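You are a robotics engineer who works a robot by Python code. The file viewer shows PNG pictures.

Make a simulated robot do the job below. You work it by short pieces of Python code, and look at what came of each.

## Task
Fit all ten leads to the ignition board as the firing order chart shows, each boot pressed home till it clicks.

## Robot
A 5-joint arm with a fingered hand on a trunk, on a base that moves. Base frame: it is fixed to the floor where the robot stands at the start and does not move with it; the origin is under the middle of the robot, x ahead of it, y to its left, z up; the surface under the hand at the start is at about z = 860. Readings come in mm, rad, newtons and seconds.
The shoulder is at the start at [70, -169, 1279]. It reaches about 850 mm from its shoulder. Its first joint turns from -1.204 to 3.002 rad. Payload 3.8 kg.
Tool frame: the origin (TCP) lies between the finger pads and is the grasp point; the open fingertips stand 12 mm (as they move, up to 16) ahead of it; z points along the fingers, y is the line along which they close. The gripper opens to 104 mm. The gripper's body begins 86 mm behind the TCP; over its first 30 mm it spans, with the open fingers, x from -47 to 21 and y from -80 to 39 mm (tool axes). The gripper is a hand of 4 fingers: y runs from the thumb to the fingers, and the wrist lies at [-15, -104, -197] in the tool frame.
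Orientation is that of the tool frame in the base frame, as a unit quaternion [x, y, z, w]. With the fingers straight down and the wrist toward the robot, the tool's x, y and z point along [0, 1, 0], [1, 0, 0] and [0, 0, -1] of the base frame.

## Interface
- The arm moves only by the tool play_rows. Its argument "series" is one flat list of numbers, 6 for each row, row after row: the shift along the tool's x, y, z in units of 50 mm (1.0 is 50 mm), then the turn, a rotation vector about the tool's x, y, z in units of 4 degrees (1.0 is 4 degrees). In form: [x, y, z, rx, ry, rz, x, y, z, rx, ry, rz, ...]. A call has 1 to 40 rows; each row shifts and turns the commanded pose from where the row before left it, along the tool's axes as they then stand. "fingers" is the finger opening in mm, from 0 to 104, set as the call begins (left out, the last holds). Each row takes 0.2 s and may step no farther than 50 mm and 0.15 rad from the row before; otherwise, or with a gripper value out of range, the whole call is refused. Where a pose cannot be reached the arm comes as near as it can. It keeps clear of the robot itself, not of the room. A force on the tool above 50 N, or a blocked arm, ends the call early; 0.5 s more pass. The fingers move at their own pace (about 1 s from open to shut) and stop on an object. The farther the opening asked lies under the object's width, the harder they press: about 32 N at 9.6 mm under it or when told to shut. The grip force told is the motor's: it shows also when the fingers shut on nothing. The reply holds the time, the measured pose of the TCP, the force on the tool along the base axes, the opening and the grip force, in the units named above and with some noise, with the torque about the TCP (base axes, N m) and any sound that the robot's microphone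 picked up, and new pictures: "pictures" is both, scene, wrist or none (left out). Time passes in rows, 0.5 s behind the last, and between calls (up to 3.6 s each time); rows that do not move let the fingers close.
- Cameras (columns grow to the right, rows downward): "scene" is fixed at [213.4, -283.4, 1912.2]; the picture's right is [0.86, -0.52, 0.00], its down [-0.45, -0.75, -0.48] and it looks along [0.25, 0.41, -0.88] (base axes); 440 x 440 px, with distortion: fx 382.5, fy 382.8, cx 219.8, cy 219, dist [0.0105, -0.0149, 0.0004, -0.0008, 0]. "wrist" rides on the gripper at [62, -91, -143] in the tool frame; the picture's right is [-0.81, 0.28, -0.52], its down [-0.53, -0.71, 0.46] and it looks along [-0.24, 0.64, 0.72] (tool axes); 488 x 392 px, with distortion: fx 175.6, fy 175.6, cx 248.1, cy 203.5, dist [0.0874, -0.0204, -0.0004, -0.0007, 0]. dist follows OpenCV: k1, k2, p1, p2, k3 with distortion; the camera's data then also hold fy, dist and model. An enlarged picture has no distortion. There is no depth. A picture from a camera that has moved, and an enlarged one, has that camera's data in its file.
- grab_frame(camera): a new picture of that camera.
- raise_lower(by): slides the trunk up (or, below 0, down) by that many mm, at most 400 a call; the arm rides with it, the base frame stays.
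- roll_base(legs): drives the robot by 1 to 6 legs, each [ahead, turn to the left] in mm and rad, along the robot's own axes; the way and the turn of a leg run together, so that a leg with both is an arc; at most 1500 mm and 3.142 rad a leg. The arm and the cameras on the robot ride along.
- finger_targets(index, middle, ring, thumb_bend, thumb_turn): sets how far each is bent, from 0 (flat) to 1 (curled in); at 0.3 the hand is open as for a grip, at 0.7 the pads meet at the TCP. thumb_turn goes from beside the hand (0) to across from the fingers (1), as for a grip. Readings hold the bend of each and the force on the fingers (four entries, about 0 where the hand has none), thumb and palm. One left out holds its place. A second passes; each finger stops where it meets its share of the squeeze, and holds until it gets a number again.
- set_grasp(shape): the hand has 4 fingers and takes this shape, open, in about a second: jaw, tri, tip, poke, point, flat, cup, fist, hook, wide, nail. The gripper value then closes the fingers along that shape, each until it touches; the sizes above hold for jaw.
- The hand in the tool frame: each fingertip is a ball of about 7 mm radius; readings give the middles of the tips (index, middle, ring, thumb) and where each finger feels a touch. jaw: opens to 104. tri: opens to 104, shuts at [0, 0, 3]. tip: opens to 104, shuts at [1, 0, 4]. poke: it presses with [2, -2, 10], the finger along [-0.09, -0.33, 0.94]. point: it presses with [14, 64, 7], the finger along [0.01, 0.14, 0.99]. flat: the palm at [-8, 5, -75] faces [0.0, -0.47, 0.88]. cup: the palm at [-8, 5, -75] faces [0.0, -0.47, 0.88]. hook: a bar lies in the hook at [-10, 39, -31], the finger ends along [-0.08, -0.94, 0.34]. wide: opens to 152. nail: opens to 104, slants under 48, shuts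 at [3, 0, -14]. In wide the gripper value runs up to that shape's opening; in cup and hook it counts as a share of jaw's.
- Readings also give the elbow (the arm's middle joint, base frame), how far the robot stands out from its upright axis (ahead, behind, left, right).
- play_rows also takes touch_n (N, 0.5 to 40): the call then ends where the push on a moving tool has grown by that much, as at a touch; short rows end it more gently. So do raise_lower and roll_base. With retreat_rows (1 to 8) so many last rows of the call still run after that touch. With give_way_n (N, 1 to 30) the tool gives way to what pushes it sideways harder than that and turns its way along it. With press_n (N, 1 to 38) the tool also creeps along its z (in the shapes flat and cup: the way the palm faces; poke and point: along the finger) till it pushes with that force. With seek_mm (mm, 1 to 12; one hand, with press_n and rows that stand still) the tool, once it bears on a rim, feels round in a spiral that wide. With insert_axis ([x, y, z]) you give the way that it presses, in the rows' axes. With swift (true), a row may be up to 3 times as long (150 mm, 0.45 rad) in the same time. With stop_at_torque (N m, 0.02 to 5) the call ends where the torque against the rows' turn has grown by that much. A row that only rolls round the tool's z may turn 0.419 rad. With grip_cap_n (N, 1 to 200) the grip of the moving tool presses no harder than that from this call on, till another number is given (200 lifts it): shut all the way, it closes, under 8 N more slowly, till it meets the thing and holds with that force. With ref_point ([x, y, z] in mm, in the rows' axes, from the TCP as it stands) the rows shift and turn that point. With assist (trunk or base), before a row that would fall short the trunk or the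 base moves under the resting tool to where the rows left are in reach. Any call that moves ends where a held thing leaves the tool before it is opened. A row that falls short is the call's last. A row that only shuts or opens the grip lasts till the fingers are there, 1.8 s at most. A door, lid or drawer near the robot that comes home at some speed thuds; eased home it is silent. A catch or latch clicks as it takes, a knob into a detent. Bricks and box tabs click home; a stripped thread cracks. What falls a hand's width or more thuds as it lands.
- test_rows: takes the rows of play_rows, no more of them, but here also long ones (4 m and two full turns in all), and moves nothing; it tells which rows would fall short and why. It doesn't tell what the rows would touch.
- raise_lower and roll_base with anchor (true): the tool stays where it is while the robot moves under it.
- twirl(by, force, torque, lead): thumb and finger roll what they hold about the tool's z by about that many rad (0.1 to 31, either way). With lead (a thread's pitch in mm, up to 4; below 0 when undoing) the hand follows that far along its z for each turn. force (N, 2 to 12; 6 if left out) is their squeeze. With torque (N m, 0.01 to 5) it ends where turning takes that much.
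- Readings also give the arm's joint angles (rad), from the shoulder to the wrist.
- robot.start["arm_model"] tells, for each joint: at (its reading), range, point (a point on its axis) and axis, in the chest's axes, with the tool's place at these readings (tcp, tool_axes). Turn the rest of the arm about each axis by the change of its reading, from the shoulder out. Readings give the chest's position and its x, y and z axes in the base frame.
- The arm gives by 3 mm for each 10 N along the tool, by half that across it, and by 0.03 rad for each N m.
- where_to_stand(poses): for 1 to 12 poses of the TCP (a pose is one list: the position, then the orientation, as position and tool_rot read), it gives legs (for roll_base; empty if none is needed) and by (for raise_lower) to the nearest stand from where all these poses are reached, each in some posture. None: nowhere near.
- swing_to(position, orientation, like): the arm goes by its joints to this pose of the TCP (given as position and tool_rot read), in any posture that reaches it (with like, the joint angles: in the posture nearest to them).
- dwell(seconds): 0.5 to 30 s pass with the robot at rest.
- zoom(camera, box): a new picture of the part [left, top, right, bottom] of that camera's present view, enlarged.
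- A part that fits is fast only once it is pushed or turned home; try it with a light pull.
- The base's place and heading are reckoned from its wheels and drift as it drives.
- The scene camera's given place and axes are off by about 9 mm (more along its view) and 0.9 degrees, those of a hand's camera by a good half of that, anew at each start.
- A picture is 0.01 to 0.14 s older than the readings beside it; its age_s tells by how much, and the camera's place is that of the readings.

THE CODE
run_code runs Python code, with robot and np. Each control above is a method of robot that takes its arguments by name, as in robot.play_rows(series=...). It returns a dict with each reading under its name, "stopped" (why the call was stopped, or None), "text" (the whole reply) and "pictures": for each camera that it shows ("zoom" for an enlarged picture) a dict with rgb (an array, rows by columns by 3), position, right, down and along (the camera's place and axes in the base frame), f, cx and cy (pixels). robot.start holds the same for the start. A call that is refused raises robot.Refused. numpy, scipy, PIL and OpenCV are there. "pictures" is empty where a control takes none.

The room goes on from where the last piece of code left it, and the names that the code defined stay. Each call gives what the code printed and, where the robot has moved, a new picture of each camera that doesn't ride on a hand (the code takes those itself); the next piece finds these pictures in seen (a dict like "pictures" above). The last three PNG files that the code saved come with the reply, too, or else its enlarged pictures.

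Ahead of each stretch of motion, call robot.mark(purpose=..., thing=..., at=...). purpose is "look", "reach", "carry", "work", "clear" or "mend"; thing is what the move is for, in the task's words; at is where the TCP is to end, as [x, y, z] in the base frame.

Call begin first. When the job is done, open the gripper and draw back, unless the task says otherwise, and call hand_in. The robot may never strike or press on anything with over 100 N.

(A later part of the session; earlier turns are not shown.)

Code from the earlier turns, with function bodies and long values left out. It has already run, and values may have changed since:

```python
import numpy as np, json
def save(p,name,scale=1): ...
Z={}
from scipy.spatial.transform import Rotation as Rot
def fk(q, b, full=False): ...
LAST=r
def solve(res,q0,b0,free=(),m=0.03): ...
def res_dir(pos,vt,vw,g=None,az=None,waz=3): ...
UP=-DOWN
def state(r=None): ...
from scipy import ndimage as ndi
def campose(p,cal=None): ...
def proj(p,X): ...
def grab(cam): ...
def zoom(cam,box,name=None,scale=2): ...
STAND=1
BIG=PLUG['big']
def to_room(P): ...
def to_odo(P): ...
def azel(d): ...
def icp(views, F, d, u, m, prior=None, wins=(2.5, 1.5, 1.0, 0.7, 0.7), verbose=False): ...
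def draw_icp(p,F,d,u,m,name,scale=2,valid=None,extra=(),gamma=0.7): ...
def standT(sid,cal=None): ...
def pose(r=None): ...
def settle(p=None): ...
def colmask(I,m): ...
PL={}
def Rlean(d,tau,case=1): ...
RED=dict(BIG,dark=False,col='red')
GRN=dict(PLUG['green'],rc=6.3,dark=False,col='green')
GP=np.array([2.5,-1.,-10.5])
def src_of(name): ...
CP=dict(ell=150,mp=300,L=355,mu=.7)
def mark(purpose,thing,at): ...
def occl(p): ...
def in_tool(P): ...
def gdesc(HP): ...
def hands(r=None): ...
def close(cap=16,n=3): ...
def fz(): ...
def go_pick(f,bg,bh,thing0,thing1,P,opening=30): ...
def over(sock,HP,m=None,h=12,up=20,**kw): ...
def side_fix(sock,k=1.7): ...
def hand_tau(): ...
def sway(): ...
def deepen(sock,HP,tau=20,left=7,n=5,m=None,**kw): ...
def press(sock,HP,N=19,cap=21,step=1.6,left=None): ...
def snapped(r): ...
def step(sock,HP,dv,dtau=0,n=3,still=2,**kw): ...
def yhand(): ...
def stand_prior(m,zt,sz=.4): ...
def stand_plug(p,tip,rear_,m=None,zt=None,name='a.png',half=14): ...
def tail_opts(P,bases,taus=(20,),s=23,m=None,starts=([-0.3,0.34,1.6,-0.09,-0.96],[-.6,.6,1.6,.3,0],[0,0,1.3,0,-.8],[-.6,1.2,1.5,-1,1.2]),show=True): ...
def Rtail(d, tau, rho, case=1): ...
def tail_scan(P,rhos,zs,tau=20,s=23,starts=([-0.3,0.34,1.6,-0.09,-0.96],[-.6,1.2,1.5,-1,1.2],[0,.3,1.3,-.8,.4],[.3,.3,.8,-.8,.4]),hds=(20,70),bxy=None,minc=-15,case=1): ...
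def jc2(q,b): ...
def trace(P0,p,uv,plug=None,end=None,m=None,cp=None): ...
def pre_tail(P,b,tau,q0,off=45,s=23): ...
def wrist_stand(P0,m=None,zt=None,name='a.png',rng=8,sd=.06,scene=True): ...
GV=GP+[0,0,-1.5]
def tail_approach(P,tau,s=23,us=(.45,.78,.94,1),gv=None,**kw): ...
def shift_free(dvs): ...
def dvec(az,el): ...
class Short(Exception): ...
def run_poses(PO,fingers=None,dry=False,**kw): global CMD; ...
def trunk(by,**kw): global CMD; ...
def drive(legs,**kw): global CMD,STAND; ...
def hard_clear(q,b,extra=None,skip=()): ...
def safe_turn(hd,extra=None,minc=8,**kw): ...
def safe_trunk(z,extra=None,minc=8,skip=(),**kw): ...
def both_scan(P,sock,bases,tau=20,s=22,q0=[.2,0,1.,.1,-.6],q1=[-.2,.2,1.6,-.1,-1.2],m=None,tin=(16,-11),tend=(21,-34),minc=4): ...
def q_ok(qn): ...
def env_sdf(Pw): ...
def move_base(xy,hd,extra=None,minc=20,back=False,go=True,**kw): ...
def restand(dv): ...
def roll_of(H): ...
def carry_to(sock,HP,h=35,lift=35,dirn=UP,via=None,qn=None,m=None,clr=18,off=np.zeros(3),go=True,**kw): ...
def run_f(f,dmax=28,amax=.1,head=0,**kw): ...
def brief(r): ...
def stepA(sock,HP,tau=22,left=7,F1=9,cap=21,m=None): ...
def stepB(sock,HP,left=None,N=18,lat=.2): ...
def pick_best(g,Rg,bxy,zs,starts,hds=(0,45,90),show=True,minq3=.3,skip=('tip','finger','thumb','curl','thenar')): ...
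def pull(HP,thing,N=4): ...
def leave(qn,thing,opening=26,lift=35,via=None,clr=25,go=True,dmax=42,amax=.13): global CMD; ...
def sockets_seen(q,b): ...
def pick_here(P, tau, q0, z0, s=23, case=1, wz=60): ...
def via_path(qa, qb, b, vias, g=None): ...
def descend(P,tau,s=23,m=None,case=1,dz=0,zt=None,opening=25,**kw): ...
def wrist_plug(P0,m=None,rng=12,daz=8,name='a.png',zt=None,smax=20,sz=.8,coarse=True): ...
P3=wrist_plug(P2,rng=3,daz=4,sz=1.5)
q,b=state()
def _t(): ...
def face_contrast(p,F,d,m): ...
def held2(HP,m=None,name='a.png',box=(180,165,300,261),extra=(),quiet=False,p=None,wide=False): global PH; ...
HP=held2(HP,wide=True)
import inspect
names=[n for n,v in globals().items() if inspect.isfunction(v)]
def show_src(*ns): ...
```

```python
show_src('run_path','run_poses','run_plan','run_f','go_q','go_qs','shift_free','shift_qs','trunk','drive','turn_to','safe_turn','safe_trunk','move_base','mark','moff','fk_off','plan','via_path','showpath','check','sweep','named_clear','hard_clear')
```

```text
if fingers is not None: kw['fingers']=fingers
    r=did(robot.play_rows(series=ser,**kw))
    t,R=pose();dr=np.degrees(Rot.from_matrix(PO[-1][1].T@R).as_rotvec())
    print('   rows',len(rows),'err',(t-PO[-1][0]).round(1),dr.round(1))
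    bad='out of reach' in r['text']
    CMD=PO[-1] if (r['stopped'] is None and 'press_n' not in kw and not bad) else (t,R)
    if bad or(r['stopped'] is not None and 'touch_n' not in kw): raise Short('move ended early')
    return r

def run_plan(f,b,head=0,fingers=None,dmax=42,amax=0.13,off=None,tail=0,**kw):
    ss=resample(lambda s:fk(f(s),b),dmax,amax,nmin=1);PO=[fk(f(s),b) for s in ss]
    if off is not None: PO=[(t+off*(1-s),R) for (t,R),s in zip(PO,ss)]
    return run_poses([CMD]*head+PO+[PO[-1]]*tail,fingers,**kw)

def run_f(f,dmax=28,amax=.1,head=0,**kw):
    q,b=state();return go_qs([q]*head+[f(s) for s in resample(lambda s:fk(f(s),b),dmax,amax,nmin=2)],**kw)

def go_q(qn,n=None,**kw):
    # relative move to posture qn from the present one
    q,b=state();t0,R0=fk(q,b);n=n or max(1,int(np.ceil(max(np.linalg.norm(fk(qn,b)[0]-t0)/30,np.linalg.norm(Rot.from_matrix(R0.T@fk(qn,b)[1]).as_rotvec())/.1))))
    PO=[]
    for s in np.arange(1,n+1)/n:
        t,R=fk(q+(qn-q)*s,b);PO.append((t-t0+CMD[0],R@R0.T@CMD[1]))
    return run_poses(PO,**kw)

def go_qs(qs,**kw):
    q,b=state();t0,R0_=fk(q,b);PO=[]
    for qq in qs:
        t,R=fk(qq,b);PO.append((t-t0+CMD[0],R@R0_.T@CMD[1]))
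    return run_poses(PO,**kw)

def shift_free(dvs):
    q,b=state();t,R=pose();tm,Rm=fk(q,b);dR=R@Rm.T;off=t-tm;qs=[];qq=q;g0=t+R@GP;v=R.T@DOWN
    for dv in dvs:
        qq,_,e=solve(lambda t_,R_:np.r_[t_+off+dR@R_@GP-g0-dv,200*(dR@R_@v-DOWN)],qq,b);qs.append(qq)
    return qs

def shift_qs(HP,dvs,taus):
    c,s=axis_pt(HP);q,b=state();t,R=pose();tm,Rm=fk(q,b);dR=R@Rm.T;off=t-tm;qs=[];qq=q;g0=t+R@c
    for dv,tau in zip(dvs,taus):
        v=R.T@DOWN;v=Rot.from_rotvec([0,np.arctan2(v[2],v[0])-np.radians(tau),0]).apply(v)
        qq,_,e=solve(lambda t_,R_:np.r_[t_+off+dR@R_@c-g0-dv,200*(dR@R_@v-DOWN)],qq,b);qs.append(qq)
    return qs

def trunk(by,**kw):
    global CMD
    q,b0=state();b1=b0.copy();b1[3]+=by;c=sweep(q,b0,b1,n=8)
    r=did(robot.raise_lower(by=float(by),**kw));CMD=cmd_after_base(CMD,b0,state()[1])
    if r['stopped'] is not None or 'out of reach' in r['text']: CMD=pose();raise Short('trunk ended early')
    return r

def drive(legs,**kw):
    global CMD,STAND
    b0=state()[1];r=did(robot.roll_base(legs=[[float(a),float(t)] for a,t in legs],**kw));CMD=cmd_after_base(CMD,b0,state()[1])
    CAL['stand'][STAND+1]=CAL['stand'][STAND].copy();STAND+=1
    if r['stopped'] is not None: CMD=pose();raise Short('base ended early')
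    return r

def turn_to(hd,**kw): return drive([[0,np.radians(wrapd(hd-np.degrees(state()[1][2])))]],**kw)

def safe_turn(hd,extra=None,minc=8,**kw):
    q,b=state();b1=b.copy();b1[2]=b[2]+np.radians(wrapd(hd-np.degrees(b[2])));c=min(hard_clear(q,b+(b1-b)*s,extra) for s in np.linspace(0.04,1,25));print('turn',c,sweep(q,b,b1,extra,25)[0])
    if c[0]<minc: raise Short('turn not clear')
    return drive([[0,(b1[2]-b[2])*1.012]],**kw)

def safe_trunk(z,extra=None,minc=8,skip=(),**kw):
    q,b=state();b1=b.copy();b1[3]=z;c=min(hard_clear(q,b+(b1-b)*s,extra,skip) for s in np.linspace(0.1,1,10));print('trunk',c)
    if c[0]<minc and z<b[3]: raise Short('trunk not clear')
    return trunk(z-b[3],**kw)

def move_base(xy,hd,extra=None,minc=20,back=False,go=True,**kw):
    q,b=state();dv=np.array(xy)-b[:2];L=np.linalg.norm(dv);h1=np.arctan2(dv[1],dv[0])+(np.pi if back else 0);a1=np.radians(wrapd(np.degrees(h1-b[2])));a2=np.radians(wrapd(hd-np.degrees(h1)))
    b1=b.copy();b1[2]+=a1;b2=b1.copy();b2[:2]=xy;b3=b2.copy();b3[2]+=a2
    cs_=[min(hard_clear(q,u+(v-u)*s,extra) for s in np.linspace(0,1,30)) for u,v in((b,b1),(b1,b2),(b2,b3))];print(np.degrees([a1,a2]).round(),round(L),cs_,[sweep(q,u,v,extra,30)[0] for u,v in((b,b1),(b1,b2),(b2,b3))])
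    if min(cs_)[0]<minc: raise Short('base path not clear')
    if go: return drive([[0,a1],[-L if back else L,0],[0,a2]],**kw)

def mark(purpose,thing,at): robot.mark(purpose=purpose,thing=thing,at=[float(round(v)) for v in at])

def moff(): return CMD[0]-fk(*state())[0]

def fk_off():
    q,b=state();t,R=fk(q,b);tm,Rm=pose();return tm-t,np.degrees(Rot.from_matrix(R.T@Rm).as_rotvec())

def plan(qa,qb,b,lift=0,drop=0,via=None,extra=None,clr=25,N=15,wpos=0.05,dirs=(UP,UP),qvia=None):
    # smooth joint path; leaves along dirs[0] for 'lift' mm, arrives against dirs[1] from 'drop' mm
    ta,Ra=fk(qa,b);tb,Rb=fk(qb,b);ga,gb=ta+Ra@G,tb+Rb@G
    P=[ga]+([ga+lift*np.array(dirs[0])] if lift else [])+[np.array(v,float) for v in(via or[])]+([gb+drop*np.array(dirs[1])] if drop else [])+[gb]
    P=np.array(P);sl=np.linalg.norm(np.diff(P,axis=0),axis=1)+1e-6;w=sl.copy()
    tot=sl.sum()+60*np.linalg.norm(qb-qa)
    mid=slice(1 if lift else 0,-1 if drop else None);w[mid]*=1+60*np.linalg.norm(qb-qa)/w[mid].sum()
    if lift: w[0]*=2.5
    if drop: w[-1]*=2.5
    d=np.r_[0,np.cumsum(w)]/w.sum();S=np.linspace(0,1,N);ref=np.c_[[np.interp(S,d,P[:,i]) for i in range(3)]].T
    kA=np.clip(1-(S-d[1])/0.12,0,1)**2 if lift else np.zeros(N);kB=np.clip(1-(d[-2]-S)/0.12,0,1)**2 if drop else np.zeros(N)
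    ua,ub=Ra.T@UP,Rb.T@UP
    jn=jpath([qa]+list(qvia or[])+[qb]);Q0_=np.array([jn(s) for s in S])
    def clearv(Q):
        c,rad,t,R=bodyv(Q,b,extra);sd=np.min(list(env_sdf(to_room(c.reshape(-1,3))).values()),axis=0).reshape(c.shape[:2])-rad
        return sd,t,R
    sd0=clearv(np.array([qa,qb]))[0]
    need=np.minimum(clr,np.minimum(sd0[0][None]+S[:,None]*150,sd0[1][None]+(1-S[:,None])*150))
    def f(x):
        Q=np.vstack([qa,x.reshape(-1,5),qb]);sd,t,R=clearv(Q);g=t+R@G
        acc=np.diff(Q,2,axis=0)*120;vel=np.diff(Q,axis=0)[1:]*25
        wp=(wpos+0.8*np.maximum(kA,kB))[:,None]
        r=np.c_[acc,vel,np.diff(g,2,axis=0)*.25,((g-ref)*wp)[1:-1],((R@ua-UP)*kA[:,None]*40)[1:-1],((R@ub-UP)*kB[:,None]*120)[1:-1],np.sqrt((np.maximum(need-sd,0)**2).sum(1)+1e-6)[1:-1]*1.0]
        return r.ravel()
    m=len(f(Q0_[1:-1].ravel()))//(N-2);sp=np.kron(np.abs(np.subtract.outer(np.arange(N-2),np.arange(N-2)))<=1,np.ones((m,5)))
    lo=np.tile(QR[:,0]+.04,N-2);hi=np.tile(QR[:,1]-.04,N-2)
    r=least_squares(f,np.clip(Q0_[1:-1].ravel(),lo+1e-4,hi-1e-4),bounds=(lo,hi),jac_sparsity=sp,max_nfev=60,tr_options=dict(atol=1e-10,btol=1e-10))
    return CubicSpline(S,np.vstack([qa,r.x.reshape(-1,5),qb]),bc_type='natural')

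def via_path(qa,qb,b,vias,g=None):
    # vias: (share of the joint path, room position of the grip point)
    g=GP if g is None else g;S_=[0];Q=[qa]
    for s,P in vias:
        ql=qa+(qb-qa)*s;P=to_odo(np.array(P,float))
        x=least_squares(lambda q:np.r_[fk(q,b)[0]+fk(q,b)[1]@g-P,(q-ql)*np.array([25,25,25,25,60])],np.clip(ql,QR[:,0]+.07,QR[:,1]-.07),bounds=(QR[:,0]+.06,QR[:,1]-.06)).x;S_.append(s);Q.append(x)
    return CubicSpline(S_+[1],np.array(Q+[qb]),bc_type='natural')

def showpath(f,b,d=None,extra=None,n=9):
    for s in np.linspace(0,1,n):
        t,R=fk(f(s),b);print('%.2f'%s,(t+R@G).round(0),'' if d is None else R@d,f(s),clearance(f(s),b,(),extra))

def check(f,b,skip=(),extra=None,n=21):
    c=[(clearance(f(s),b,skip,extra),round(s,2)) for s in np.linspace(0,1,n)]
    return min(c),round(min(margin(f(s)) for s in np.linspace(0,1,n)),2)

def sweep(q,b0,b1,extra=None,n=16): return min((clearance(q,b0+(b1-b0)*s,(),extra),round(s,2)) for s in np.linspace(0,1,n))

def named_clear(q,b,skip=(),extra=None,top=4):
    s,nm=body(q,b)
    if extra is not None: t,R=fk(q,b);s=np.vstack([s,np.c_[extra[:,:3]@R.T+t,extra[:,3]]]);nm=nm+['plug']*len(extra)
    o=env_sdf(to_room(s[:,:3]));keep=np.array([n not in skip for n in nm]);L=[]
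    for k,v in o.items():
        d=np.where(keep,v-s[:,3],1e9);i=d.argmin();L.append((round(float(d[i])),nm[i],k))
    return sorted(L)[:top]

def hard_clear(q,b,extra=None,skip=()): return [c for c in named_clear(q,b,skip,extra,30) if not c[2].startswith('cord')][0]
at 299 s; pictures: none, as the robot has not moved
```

```python
show_src('descend','prep_pick','go_pick','pick_target','pick_here','pick_opts','pick_best','close','hands','carry_to','hover','over','feed','stepA','stepB','step','pull','leave','tip_q','ins_opts','held2','locate','restand','Rlean','HPn','tilted','gdesc','in_tool')
```

```text
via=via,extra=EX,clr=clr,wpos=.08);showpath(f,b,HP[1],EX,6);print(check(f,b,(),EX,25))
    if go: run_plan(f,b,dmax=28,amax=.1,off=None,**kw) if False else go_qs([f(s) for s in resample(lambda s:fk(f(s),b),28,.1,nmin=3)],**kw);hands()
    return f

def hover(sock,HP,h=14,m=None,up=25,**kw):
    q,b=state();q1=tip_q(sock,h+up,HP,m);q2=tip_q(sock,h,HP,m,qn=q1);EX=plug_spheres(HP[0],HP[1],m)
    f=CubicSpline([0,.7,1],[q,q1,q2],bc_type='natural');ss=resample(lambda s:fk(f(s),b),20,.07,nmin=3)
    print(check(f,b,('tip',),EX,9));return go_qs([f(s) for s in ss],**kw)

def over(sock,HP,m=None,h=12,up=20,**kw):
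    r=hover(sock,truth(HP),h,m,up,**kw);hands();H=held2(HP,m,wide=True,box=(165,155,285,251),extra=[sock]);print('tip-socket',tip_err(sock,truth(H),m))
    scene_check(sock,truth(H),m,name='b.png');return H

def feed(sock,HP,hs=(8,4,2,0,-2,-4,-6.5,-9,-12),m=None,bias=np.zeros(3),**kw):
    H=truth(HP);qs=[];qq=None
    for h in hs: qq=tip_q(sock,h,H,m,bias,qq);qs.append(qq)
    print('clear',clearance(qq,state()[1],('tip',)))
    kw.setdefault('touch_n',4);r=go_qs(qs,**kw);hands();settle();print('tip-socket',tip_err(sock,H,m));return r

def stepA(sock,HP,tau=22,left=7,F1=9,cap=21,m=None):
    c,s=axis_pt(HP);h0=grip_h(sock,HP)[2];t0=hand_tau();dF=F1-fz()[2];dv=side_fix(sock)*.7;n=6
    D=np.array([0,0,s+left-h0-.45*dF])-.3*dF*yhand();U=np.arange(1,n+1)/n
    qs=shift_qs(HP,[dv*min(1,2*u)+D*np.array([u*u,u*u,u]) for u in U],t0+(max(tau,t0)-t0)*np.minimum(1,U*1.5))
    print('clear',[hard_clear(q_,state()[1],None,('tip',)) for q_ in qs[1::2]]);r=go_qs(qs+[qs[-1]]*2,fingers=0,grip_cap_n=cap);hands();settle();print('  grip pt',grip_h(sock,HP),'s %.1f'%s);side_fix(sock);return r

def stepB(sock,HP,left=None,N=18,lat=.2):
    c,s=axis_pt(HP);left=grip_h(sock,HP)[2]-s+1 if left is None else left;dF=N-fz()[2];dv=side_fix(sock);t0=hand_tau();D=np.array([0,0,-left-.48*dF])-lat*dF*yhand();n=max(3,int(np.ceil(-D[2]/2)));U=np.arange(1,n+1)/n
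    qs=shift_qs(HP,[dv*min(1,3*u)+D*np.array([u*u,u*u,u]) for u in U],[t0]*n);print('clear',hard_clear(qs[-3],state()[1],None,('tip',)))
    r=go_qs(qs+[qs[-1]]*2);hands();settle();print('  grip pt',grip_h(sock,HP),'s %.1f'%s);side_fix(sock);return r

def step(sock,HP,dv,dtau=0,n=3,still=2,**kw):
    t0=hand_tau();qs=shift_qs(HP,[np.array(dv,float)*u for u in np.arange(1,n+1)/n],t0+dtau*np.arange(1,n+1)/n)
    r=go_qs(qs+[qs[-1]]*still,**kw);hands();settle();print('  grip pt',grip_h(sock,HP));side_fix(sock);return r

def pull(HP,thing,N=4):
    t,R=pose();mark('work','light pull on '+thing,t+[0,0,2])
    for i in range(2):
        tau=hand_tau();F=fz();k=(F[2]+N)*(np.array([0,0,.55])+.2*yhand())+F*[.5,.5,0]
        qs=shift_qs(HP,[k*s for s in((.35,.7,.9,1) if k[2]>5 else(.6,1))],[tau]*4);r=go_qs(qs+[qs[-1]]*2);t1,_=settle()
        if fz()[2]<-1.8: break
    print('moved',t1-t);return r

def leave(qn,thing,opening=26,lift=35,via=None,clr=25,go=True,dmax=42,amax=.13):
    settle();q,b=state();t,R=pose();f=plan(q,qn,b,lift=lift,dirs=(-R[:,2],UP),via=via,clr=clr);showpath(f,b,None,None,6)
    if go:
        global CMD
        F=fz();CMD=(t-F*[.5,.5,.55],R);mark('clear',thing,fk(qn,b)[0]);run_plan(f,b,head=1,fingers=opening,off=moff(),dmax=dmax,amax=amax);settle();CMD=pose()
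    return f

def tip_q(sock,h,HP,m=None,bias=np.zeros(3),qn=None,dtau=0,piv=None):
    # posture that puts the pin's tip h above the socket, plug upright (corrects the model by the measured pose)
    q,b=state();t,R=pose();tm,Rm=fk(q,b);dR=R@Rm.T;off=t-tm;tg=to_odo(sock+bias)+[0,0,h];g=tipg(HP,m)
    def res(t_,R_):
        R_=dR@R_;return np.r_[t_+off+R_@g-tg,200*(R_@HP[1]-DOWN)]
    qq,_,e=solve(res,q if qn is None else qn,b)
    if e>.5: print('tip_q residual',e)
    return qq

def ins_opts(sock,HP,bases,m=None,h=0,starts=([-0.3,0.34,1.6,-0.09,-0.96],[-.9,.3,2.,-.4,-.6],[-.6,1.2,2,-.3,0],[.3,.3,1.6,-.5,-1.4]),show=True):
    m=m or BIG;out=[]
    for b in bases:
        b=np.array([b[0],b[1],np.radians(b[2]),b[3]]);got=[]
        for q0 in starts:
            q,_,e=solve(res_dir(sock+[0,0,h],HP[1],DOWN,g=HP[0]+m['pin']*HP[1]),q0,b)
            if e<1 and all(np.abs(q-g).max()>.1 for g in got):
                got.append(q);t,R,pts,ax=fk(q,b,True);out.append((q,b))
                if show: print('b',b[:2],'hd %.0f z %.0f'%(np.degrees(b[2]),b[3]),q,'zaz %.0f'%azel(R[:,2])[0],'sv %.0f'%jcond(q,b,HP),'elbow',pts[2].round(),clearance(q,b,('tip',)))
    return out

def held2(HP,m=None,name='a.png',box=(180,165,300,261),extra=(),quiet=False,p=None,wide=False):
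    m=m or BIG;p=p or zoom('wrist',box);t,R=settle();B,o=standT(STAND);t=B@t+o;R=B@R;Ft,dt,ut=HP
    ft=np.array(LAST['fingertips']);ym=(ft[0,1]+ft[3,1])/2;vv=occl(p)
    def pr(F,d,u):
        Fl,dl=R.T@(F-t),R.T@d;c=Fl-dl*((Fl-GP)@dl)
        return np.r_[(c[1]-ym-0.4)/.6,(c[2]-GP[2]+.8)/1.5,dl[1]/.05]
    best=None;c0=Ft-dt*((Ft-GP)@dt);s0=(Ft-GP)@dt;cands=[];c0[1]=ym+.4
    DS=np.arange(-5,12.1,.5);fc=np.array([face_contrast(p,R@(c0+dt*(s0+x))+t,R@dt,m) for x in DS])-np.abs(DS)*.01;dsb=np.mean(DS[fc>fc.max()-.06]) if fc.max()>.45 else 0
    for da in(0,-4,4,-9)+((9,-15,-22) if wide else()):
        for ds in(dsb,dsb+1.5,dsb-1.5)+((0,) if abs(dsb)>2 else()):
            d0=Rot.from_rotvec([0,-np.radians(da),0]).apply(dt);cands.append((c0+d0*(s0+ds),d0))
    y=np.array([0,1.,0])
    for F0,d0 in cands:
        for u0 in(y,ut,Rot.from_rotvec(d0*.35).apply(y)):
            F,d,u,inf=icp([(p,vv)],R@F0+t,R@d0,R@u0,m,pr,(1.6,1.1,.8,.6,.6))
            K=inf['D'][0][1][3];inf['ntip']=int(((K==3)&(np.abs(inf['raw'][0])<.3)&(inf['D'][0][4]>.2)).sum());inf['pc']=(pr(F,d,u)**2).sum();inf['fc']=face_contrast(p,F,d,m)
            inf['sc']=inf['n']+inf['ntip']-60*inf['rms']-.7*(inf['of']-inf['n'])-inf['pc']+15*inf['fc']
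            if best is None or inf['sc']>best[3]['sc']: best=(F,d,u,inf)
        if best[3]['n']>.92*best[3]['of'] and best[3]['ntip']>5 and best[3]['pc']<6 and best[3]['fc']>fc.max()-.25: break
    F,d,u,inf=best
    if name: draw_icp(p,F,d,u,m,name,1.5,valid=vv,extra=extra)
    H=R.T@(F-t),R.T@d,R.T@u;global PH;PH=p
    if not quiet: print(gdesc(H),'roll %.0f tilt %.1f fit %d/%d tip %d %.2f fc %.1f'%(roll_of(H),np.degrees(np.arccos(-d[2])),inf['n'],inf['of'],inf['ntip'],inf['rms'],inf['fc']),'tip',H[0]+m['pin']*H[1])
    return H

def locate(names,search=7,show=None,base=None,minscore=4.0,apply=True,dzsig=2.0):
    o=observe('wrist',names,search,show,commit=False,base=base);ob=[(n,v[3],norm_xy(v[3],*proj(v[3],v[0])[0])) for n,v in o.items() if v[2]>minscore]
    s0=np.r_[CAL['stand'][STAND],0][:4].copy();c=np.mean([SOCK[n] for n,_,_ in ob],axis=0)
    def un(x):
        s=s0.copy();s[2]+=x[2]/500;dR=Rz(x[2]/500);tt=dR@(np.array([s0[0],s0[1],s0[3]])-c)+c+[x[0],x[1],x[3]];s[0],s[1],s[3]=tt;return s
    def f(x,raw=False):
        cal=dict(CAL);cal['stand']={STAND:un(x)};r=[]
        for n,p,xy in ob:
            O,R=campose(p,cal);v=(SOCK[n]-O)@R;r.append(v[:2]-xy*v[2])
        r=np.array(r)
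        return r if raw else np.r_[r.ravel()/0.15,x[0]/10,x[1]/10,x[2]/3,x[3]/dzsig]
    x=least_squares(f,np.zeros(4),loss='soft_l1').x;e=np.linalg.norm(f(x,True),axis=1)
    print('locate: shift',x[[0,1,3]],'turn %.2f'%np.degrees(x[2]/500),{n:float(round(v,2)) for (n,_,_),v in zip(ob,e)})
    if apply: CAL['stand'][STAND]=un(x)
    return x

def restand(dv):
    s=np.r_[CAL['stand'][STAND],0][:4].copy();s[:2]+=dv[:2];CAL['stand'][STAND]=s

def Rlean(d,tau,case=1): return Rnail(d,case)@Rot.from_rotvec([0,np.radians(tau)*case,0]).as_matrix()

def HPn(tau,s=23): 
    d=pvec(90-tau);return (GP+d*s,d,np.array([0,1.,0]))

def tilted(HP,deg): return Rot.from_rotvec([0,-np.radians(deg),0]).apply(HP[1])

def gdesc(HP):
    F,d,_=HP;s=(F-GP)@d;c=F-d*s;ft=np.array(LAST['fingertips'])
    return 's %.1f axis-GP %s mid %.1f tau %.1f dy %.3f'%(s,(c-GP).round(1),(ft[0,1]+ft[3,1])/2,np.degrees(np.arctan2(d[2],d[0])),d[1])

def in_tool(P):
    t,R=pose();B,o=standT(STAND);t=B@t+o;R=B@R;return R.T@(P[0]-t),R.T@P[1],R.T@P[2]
at 299 s; pictures: none, as the robot has not moved
```

```python
show_src('scene_plug','wrist_plug','stand_plug','wrist_stand','tail_approach','pre_tail','tail_opts','tail_scan','both_scan','Rtail','trace','cordfit','cordsim','cordstep','rear','legs_path','carry_try','topview','setcord','_env1','plug_spheres','jc2','q_ok','to_room','to_odo')
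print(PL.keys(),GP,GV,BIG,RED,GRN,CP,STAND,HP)
```

```text
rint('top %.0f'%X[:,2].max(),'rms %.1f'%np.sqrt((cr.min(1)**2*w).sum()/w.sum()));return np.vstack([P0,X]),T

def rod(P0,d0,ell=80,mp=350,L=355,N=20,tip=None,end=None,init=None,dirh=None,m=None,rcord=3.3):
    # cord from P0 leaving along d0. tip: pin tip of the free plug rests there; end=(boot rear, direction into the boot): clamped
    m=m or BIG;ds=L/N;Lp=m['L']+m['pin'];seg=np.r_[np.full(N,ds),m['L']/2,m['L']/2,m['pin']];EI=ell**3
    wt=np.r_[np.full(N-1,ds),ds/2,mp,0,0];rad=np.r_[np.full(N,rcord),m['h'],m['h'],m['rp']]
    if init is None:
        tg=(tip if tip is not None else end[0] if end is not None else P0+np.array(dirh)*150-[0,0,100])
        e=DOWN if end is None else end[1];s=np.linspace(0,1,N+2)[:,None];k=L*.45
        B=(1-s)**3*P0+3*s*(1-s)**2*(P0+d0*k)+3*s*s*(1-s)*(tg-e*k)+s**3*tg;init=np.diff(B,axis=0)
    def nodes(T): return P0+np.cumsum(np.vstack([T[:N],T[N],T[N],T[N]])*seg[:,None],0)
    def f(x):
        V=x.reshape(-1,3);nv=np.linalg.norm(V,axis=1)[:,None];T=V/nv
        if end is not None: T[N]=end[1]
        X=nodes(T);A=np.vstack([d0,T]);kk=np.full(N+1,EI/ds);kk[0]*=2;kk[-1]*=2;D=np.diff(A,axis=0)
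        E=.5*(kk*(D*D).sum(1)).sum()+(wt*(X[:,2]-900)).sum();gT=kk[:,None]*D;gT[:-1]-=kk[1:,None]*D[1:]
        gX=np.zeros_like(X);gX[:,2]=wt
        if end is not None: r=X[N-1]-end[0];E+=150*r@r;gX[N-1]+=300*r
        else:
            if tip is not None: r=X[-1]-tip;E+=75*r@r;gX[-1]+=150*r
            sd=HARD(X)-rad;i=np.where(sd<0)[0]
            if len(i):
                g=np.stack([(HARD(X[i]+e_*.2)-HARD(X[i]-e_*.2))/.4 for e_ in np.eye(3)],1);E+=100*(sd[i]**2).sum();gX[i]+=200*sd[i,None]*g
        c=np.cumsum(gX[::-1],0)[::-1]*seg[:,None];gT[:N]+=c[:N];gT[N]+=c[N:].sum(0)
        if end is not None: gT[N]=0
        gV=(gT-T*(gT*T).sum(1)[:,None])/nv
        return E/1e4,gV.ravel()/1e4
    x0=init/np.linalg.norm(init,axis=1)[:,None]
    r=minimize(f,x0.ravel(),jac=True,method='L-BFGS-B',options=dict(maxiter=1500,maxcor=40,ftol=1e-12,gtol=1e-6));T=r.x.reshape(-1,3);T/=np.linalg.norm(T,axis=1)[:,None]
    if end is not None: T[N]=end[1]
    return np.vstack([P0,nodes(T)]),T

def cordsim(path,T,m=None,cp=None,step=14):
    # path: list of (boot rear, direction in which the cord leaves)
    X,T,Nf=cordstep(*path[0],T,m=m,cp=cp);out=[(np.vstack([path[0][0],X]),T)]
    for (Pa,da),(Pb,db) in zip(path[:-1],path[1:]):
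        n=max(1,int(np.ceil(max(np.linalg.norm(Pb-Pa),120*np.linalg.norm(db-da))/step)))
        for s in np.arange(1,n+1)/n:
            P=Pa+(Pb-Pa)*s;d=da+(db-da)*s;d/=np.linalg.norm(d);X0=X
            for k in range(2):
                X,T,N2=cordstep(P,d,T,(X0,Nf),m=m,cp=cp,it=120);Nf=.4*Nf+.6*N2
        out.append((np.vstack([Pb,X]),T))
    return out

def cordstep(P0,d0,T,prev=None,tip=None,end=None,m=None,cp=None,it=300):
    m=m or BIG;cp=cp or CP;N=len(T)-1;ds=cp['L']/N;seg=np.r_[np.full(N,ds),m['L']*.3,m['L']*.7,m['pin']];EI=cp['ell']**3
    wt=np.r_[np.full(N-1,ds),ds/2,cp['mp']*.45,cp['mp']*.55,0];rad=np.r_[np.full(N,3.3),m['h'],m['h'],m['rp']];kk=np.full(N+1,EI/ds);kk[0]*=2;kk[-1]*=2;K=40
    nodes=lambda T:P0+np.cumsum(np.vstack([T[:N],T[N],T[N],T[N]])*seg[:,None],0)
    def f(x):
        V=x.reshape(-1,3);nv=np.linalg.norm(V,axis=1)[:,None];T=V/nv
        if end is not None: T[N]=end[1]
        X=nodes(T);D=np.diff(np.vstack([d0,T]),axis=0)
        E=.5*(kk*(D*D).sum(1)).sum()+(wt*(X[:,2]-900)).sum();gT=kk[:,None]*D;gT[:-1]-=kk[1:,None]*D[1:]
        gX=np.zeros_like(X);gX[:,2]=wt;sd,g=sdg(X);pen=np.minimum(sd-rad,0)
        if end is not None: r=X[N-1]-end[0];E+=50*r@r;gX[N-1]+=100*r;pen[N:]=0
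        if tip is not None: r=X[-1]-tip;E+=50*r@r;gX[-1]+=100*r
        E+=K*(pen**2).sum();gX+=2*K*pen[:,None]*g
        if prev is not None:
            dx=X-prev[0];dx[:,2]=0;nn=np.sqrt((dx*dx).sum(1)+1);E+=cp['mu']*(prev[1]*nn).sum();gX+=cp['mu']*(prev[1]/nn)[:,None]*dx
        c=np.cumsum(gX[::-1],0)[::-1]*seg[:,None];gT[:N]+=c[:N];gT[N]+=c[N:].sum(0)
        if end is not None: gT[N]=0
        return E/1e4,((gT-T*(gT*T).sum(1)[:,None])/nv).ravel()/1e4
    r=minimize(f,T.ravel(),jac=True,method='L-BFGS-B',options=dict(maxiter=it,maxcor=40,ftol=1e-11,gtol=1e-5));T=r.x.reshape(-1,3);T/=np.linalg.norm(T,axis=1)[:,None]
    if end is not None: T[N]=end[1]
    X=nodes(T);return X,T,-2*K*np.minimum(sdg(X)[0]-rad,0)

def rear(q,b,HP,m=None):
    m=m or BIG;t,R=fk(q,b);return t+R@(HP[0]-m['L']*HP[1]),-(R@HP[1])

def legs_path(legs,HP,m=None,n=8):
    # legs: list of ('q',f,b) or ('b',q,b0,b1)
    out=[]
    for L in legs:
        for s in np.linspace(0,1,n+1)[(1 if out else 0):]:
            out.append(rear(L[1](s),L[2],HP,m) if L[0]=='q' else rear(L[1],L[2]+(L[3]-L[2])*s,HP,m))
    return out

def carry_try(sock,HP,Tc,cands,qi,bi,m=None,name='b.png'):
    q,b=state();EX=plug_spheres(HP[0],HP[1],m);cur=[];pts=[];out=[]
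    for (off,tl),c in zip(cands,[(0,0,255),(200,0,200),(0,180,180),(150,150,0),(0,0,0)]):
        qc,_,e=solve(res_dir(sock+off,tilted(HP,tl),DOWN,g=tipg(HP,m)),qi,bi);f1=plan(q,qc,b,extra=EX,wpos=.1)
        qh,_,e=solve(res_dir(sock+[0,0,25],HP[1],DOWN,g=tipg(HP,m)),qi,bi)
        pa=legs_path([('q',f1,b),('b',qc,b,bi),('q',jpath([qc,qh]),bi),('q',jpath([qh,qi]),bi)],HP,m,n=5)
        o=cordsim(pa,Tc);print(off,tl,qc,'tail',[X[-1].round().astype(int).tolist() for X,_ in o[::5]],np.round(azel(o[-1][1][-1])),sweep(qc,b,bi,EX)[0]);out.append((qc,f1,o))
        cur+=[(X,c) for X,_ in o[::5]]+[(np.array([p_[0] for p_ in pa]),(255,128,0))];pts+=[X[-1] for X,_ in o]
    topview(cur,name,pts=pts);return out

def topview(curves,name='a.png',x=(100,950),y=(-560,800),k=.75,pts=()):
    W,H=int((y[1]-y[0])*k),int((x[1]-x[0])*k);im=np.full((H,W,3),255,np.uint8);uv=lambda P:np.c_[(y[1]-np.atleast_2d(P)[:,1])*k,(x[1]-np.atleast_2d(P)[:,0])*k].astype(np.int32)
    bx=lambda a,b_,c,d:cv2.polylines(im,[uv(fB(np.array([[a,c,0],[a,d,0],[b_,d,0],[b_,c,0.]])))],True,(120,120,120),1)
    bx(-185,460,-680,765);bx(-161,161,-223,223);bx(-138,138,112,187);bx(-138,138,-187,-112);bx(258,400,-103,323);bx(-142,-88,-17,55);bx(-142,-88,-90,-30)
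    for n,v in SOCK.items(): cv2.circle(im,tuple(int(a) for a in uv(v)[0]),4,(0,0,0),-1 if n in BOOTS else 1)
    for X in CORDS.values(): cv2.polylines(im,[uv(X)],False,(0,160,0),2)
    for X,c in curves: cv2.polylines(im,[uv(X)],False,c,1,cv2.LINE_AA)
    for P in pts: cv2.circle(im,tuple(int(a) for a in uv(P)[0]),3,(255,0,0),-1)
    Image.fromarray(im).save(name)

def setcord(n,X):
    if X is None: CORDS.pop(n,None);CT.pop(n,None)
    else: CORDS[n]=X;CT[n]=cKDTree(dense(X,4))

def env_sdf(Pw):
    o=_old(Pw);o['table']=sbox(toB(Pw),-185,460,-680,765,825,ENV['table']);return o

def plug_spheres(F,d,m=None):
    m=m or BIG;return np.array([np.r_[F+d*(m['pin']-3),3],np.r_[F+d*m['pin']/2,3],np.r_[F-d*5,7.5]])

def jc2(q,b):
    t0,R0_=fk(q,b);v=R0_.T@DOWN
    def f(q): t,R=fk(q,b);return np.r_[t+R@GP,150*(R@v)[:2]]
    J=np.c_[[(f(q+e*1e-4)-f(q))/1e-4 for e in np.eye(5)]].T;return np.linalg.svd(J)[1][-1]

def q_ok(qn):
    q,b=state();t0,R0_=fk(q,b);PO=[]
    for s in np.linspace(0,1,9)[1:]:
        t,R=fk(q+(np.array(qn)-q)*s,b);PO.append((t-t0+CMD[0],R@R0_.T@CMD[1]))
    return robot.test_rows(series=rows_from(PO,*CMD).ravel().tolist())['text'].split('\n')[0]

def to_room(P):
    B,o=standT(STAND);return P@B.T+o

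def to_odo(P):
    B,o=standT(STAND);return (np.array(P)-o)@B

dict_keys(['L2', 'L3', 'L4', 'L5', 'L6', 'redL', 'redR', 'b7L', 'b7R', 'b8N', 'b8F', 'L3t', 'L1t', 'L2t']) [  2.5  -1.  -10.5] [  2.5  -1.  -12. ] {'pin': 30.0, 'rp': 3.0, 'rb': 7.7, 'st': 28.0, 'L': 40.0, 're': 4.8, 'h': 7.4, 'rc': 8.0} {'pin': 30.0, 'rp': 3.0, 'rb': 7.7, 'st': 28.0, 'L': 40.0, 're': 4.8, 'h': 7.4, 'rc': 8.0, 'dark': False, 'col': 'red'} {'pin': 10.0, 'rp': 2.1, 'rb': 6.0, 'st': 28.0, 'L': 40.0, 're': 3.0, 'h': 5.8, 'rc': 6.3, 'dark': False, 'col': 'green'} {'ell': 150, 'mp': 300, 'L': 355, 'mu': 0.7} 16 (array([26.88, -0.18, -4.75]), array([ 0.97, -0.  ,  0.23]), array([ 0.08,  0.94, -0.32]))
at 299 s; pictures: none, as the robot has not moved
```

```python
show_src('descend','prep_pick','go_pick','pick_target','pick_here','pick_opts','pick_best','close','hands','carry_to','run_poses','pick_rows','Rnail')
```

```text
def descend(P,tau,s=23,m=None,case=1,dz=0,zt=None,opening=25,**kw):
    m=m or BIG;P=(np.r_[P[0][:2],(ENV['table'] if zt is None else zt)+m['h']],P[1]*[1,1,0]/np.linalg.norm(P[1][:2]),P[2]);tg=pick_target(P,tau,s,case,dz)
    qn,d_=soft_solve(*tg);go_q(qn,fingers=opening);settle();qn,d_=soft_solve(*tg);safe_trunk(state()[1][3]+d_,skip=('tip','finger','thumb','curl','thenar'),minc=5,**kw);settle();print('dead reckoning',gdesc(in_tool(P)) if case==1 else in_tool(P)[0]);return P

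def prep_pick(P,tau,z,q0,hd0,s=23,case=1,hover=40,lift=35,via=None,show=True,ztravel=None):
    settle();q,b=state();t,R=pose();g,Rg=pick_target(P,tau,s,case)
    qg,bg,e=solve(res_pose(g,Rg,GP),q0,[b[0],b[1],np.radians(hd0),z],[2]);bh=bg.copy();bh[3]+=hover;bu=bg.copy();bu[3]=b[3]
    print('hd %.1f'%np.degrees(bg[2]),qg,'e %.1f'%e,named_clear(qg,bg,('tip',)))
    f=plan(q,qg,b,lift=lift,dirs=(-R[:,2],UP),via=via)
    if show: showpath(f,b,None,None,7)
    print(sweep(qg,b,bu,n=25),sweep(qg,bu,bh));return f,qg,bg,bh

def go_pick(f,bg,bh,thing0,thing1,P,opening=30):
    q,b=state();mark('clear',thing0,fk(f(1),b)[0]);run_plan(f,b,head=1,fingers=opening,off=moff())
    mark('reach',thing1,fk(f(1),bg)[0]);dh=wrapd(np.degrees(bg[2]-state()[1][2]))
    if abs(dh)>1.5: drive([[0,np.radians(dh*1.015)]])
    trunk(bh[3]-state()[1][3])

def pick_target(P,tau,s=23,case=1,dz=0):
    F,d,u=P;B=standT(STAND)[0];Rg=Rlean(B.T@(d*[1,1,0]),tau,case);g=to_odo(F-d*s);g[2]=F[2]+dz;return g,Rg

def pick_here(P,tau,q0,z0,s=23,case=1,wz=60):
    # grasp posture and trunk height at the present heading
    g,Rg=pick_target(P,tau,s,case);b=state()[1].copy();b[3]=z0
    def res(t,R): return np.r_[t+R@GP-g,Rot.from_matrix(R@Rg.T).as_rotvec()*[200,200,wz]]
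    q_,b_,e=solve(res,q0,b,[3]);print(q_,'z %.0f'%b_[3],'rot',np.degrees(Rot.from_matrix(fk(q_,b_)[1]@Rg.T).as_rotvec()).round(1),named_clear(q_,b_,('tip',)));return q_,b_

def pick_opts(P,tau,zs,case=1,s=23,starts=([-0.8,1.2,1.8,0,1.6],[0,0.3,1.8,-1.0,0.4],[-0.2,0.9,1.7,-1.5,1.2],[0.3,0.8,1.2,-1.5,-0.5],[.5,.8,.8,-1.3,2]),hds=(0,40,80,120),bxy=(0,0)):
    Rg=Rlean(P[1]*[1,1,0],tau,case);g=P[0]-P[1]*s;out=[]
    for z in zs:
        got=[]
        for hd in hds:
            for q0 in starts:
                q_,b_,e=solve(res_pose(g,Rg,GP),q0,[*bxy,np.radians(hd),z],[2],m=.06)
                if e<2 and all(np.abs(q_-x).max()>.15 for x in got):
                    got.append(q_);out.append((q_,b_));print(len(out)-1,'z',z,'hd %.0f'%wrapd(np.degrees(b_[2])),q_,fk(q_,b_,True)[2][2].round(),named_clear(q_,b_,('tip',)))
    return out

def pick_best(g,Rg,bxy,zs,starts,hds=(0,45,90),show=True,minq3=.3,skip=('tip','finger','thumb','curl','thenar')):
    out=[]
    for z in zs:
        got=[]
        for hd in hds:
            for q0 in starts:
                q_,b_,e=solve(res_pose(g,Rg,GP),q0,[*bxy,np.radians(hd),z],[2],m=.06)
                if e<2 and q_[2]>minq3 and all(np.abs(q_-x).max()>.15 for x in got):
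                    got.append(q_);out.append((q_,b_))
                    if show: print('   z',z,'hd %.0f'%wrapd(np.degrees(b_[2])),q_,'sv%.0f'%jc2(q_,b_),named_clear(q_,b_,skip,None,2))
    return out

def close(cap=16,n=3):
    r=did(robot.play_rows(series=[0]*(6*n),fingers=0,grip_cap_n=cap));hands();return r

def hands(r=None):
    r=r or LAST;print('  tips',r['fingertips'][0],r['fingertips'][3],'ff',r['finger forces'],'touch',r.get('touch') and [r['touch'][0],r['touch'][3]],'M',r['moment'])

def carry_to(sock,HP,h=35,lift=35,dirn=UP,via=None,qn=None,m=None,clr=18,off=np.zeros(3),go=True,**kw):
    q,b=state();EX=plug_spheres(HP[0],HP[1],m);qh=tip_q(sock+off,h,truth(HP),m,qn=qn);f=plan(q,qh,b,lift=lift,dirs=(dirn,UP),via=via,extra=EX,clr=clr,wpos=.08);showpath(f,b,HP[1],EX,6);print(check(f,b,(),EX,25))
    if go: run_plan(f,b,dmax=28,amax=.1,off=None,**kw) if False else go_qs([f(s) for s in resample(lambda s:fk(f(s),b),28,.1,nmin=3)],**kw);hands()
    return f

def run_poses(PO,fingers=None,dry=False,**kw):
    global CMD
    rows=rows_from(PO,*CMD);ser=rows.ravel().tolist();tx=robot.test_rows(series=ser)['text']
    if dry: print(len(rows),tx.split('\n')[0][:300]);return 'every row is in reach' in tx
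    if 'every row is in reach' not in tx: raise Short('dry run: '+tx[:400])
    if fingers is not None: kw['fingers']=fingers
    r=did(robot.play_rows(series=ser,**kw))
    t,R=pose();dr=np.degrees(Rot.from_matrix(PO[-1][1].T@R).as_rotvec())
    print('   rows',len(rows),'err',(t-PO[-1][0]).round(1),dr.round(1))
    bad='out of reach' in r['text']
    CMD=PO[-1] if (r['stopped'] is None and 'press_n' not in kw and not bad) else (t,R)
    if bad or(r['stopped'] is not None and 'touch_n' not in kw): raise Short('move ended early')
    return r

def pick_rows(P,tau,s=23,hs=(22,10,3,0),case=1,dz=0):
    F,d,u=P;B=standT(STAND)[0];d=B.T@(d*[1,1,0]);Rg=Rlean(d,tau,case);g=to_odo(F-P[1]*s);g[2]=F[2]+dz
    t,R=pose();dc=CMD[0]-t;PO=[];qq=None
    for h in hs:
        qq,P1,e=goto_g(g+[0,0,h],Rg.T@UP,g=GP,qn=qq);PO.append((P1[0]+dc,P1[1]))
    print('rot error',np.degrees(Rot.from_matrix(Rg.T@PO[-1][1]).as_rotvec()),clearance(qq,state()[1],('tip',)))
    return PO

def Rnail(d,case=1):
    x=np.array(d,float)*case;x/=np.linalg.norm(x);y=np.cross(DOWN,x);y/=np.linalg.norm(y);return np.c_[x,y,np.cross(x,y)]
at 299 s; pictures: none, as the robot has not moved
```

```python
show_src('scene_plug','wrist_plug','stand_plug','wrist_stand','tail_approach','pre_tail','tail_opts','tail_scan','both_scan','Rtail','trace')
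```

```text
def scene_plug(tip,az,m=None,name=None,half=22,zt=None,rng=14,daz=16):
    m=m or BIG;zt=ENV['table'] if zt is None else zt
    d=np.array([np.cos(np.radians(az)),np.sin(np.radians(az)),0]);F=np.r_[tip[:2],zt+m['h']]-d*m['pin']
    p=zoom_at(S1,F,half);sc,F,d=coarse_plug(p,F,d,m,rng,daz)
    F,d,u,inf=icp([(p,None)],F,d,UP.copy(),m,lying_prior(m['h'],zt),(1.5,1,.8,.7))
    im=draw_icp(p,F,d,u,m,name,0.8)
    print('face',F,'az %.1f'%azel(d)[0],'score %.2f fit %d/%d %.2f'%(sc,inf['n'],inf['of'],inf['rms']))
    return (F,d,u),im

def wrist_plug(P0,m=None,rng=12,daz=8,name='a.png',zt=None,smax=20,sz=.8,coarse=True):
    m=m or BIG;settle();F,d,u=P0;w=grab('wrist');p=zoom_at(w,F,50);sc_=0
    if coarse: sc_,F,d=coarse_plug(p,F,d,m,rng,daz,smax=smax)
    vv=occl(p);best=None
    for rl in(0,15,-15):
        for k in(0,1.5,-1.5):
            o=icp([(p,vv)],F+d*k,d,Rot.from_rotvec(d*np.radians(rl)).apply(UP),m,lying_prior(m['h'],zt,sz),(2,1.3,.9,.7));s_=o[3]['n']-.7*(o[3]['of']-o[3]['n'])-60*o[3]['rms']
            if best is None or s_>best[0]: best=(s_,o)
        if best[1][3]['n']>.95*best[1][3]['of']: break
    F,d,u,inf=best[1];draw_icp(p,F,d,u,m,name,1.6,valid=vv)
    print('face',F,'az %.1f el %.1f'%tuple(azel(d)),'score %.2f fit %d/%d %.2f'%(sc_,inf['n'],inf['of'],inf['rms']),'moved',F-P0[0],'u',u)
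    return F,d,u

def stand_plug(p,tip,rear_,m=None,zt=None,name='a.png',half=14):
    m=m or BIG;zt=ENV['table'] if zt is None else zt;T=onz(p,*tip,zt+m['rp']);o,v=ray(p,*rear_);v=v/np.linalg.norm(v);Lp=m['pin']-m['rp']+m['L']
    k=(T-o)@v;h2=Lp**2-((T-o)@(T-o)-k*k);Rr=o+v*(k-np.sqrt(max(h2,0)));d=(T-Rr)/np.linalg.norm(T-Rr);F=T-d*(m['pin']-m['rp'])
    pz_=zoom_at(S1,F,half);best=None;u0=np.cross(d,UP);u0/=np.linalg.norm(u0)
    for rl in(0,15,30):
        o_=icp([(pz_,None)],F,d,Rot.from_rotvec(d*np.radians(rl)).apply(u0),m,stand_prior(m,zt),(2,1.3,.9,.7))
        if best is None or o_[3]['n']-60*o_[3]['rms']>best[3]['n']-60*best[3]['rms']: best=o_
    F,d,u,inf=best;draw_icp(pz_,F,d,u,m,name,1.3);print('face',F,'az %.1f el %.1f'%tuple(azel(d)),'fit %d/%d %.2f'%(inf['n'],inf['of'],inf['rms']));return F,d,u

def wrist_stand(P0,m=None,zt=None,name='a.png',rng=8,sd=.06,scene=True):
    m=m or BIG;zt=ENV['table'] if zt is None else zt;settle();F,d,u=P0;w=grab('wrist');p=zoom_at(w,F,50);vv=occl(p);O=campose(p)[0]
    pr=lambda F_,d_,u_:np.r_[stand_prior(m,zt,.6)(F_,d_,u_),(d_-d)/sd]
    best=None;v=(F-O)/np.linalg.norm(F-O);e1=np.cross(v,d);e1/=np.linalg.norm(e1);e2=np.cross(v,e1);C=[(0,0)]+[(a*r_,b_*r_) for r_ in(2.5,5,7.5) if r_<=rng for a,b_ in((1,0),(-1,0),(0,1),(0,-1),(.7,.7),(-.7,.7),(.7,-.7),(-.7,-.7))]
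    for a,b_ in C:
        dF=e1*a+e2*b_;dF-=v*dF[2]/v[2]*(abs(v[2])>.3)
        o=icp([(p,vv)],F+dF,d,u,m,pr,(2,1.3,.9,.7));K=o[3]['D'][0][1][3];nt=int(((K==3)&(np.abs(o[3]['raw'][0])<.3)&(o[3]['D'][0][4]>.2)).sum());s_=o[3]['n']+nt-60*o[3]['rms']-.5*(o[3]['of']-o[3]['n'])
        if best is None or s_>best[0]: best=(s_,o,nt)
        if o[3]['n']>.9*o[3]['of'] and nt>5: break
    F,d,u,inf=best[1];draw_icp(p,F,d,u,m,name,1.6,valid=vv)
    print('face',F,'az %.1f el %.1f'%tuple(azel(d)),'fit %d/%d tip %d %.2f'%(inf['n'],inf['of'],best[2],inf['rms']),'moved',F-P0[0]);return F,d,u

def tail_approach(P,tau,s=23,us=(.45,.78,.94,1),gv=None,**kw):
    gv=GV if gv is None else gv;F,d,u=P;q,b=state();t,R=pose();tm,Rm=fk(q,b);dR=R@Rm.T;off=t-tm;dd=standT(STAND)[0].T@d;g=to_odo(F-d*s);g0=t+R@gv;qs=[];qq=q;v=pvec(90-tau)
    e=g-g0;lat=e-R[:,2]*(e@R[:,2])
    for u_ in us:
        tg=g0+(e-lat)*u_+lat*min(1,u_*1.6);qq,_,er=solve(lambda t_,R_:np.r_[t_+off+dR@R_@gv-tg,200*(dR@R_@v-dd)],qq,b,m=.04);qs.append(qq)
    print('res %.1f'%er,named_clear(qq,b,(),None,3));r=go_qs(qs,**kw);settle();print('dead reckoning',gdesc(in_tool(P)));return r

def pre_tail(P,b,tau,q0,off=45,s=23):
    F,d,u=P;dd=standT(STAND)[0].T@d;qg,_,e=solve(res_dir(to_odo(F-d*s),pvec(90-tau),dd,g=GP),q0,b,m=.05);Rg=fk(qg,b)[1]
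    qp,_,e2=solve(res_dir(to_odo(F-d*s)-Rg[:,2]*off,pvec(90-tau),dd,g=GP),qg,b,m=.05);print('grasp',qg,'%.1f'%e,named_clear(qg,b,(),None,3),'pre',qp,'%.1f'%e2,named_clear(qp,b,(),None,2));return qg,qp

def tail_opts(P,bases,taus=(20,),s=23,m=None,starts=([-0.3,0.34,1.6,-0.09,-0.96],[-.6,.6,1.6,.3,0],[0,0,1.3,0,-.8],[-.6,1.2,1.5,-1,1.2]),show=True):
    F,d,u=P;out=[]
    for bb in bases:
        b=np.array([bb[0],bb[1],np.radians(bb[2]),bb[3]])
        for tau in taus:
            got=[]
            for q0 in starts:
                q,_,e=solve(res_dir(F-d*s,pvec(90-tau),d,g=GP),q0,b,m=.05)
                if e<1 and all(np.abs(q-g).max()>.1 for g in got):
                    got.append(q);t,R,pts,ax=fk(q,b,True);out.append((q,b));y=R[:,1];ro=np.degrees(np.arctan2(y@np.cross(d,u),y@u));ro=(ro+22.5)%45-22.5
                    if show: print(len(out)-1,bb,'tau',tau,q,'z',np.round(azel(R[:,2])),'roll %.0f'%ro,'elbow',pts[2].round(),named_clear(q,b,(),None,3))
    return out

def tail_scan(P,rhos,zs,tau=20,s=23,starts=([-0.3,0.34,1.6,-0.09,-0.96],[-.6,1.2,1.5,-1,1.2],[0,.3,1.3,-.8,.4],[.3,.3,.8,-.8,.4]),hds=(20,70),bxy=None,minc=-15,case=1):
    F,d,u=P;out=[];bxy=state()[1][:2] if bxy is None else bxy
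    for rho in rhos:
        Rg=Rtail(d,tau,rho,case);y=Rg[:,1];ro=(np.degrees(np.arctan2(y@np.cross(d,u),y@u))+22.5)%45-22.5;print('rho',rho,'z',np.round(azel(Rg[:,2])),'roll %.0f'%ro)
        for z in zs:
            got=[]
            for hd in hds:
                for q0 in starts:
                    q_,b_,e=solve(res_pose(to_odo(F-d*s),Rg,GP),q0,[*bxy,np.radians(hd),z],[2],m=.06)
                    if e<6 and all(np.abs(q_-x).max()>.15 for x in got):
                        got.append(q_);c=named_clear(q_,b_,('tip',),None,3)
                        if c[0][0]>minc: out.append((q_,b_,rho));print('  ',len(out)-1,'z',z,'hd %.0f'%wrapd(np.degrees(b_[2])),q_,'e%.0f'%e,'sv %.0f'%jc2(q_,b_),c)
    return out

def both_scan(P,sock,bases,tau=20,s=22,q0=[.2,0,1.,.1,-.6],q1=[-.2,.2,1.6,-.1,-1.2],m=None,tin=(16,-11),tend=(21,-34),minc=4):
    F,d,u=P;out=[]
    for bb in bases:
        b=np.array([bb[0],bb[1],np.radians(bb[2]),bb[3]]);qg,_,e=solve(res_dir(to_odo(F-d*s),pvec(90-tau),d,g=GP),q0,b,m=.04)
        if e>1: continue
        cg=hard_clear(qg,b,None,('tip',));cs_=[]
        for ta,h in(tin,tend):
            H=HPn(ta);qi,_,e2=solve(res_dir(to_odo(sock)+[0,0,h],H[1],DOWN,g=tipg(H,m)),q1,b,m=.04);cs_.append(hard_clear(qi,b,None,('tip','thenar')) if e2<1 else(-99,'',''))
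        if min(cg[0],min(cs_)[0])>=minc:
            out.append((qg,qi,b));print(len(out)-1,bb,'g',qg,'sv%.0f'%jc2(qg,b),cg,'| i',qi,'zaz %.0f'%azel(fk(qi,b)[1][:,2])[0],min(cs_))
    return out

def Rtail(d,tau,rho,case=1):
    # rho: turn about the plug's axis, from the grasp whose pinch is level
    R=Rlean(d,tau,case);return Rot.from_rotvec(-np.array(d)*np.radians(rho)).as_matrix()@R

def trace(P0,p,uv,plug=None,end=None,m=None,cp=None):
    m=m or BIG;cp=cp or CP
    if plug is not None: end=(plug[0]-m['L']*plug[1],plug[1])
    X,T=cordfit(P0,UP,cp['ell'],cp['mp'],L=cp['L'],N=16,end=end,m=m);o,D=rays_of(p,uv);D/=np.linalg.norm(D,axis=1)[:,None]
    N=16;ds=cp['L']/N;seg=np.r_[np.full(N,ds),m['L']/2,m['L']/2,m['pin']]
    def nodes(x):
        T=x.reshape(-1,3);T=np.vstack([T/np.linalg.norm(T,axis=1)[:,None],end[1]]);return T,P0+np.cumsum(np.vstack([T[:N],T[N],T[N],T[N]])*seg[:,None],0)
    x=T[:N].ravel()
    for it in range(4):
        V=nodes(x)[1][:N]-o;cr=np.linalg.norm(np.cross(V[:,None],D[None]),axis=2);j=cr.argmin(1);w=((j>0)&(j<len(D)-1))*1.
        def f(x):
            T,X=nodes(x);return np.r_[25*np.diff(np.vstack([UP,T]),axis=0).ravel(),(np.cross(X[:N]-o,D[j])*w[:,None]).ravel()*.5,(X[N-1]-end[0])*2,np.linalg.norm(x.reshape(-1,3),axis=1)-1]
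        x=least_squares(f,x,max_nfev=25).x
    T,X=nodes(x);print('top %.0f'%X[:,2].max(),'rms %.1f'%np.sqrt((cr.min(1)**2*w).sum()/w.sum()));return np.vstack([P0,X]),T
at 299 s; pictures: none, as the robot has not moved
```

```python
S1=grab('scene');save(S1,'a.png',2)
print(state(),pose())
print({k:(v[0].round(0),np.round(azel(v[1]))) for k,v in PL.items()})
zoom('scene',[290,60,440,210],'b.png',2)
pw=grab('wrist');save(pw,'c.png',2)
print(S1['rgb'].shape,Z['b.png']['rgb'].shape)
```

```text
(array([ 0.38,  0.78,  0.7 , -1.37,  2.28]), array([  15.8 , -200.9 ,    0.82, 1355.6 ])) (array([ 769.67, -417.93,  868.86]), array([[ 0.92, -0.19,  0.33],
       [-0.17, -0.98, -0.07],
       [ 0.34,  0.  , -0.94]]))
{'L2': (array([293., 451., 867.]), array([-173.,    0.])), 'L3': (array([319., 531., 867.]), array([-174.,    0.])), 'L4': (array([293., 577., 867.]), array([-172.,    0.])), 'L5': (array([280., 630., 867.]), array([-170.,    0.])), 'L6': (array([236., 688., 867.]), array([-173.,    0.])), 'redL': (array([676., 113., 867.]), array([96., -0.])), 'redR': (array([ 721., -323.,  867.]), array([-88.,  -2.])), 'b7L': (array([667.,  20., 867.]), array([97., -0.])), 'b7R': (array([ 722., -417.,  867.]), array([-83.,  -0.])), 'b8N': (array([ 397., -273.,  867.]), array([-173.,    2.])), 'b8F': (array([ 833., -213.,  867.]), array([5., 2.])), 'L3t': (array([601., 287., 883.]), array([101., -48.])), 'L1t': (array([611., 243., 885.]), array([107., -55.])), 'L2t': (array([684., 241., 887.]), array([ 83., -61.]))}
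(440, 440, 3) (440, 440, 3)
at 299 s; pictures: a.png, b.png, c.png
```

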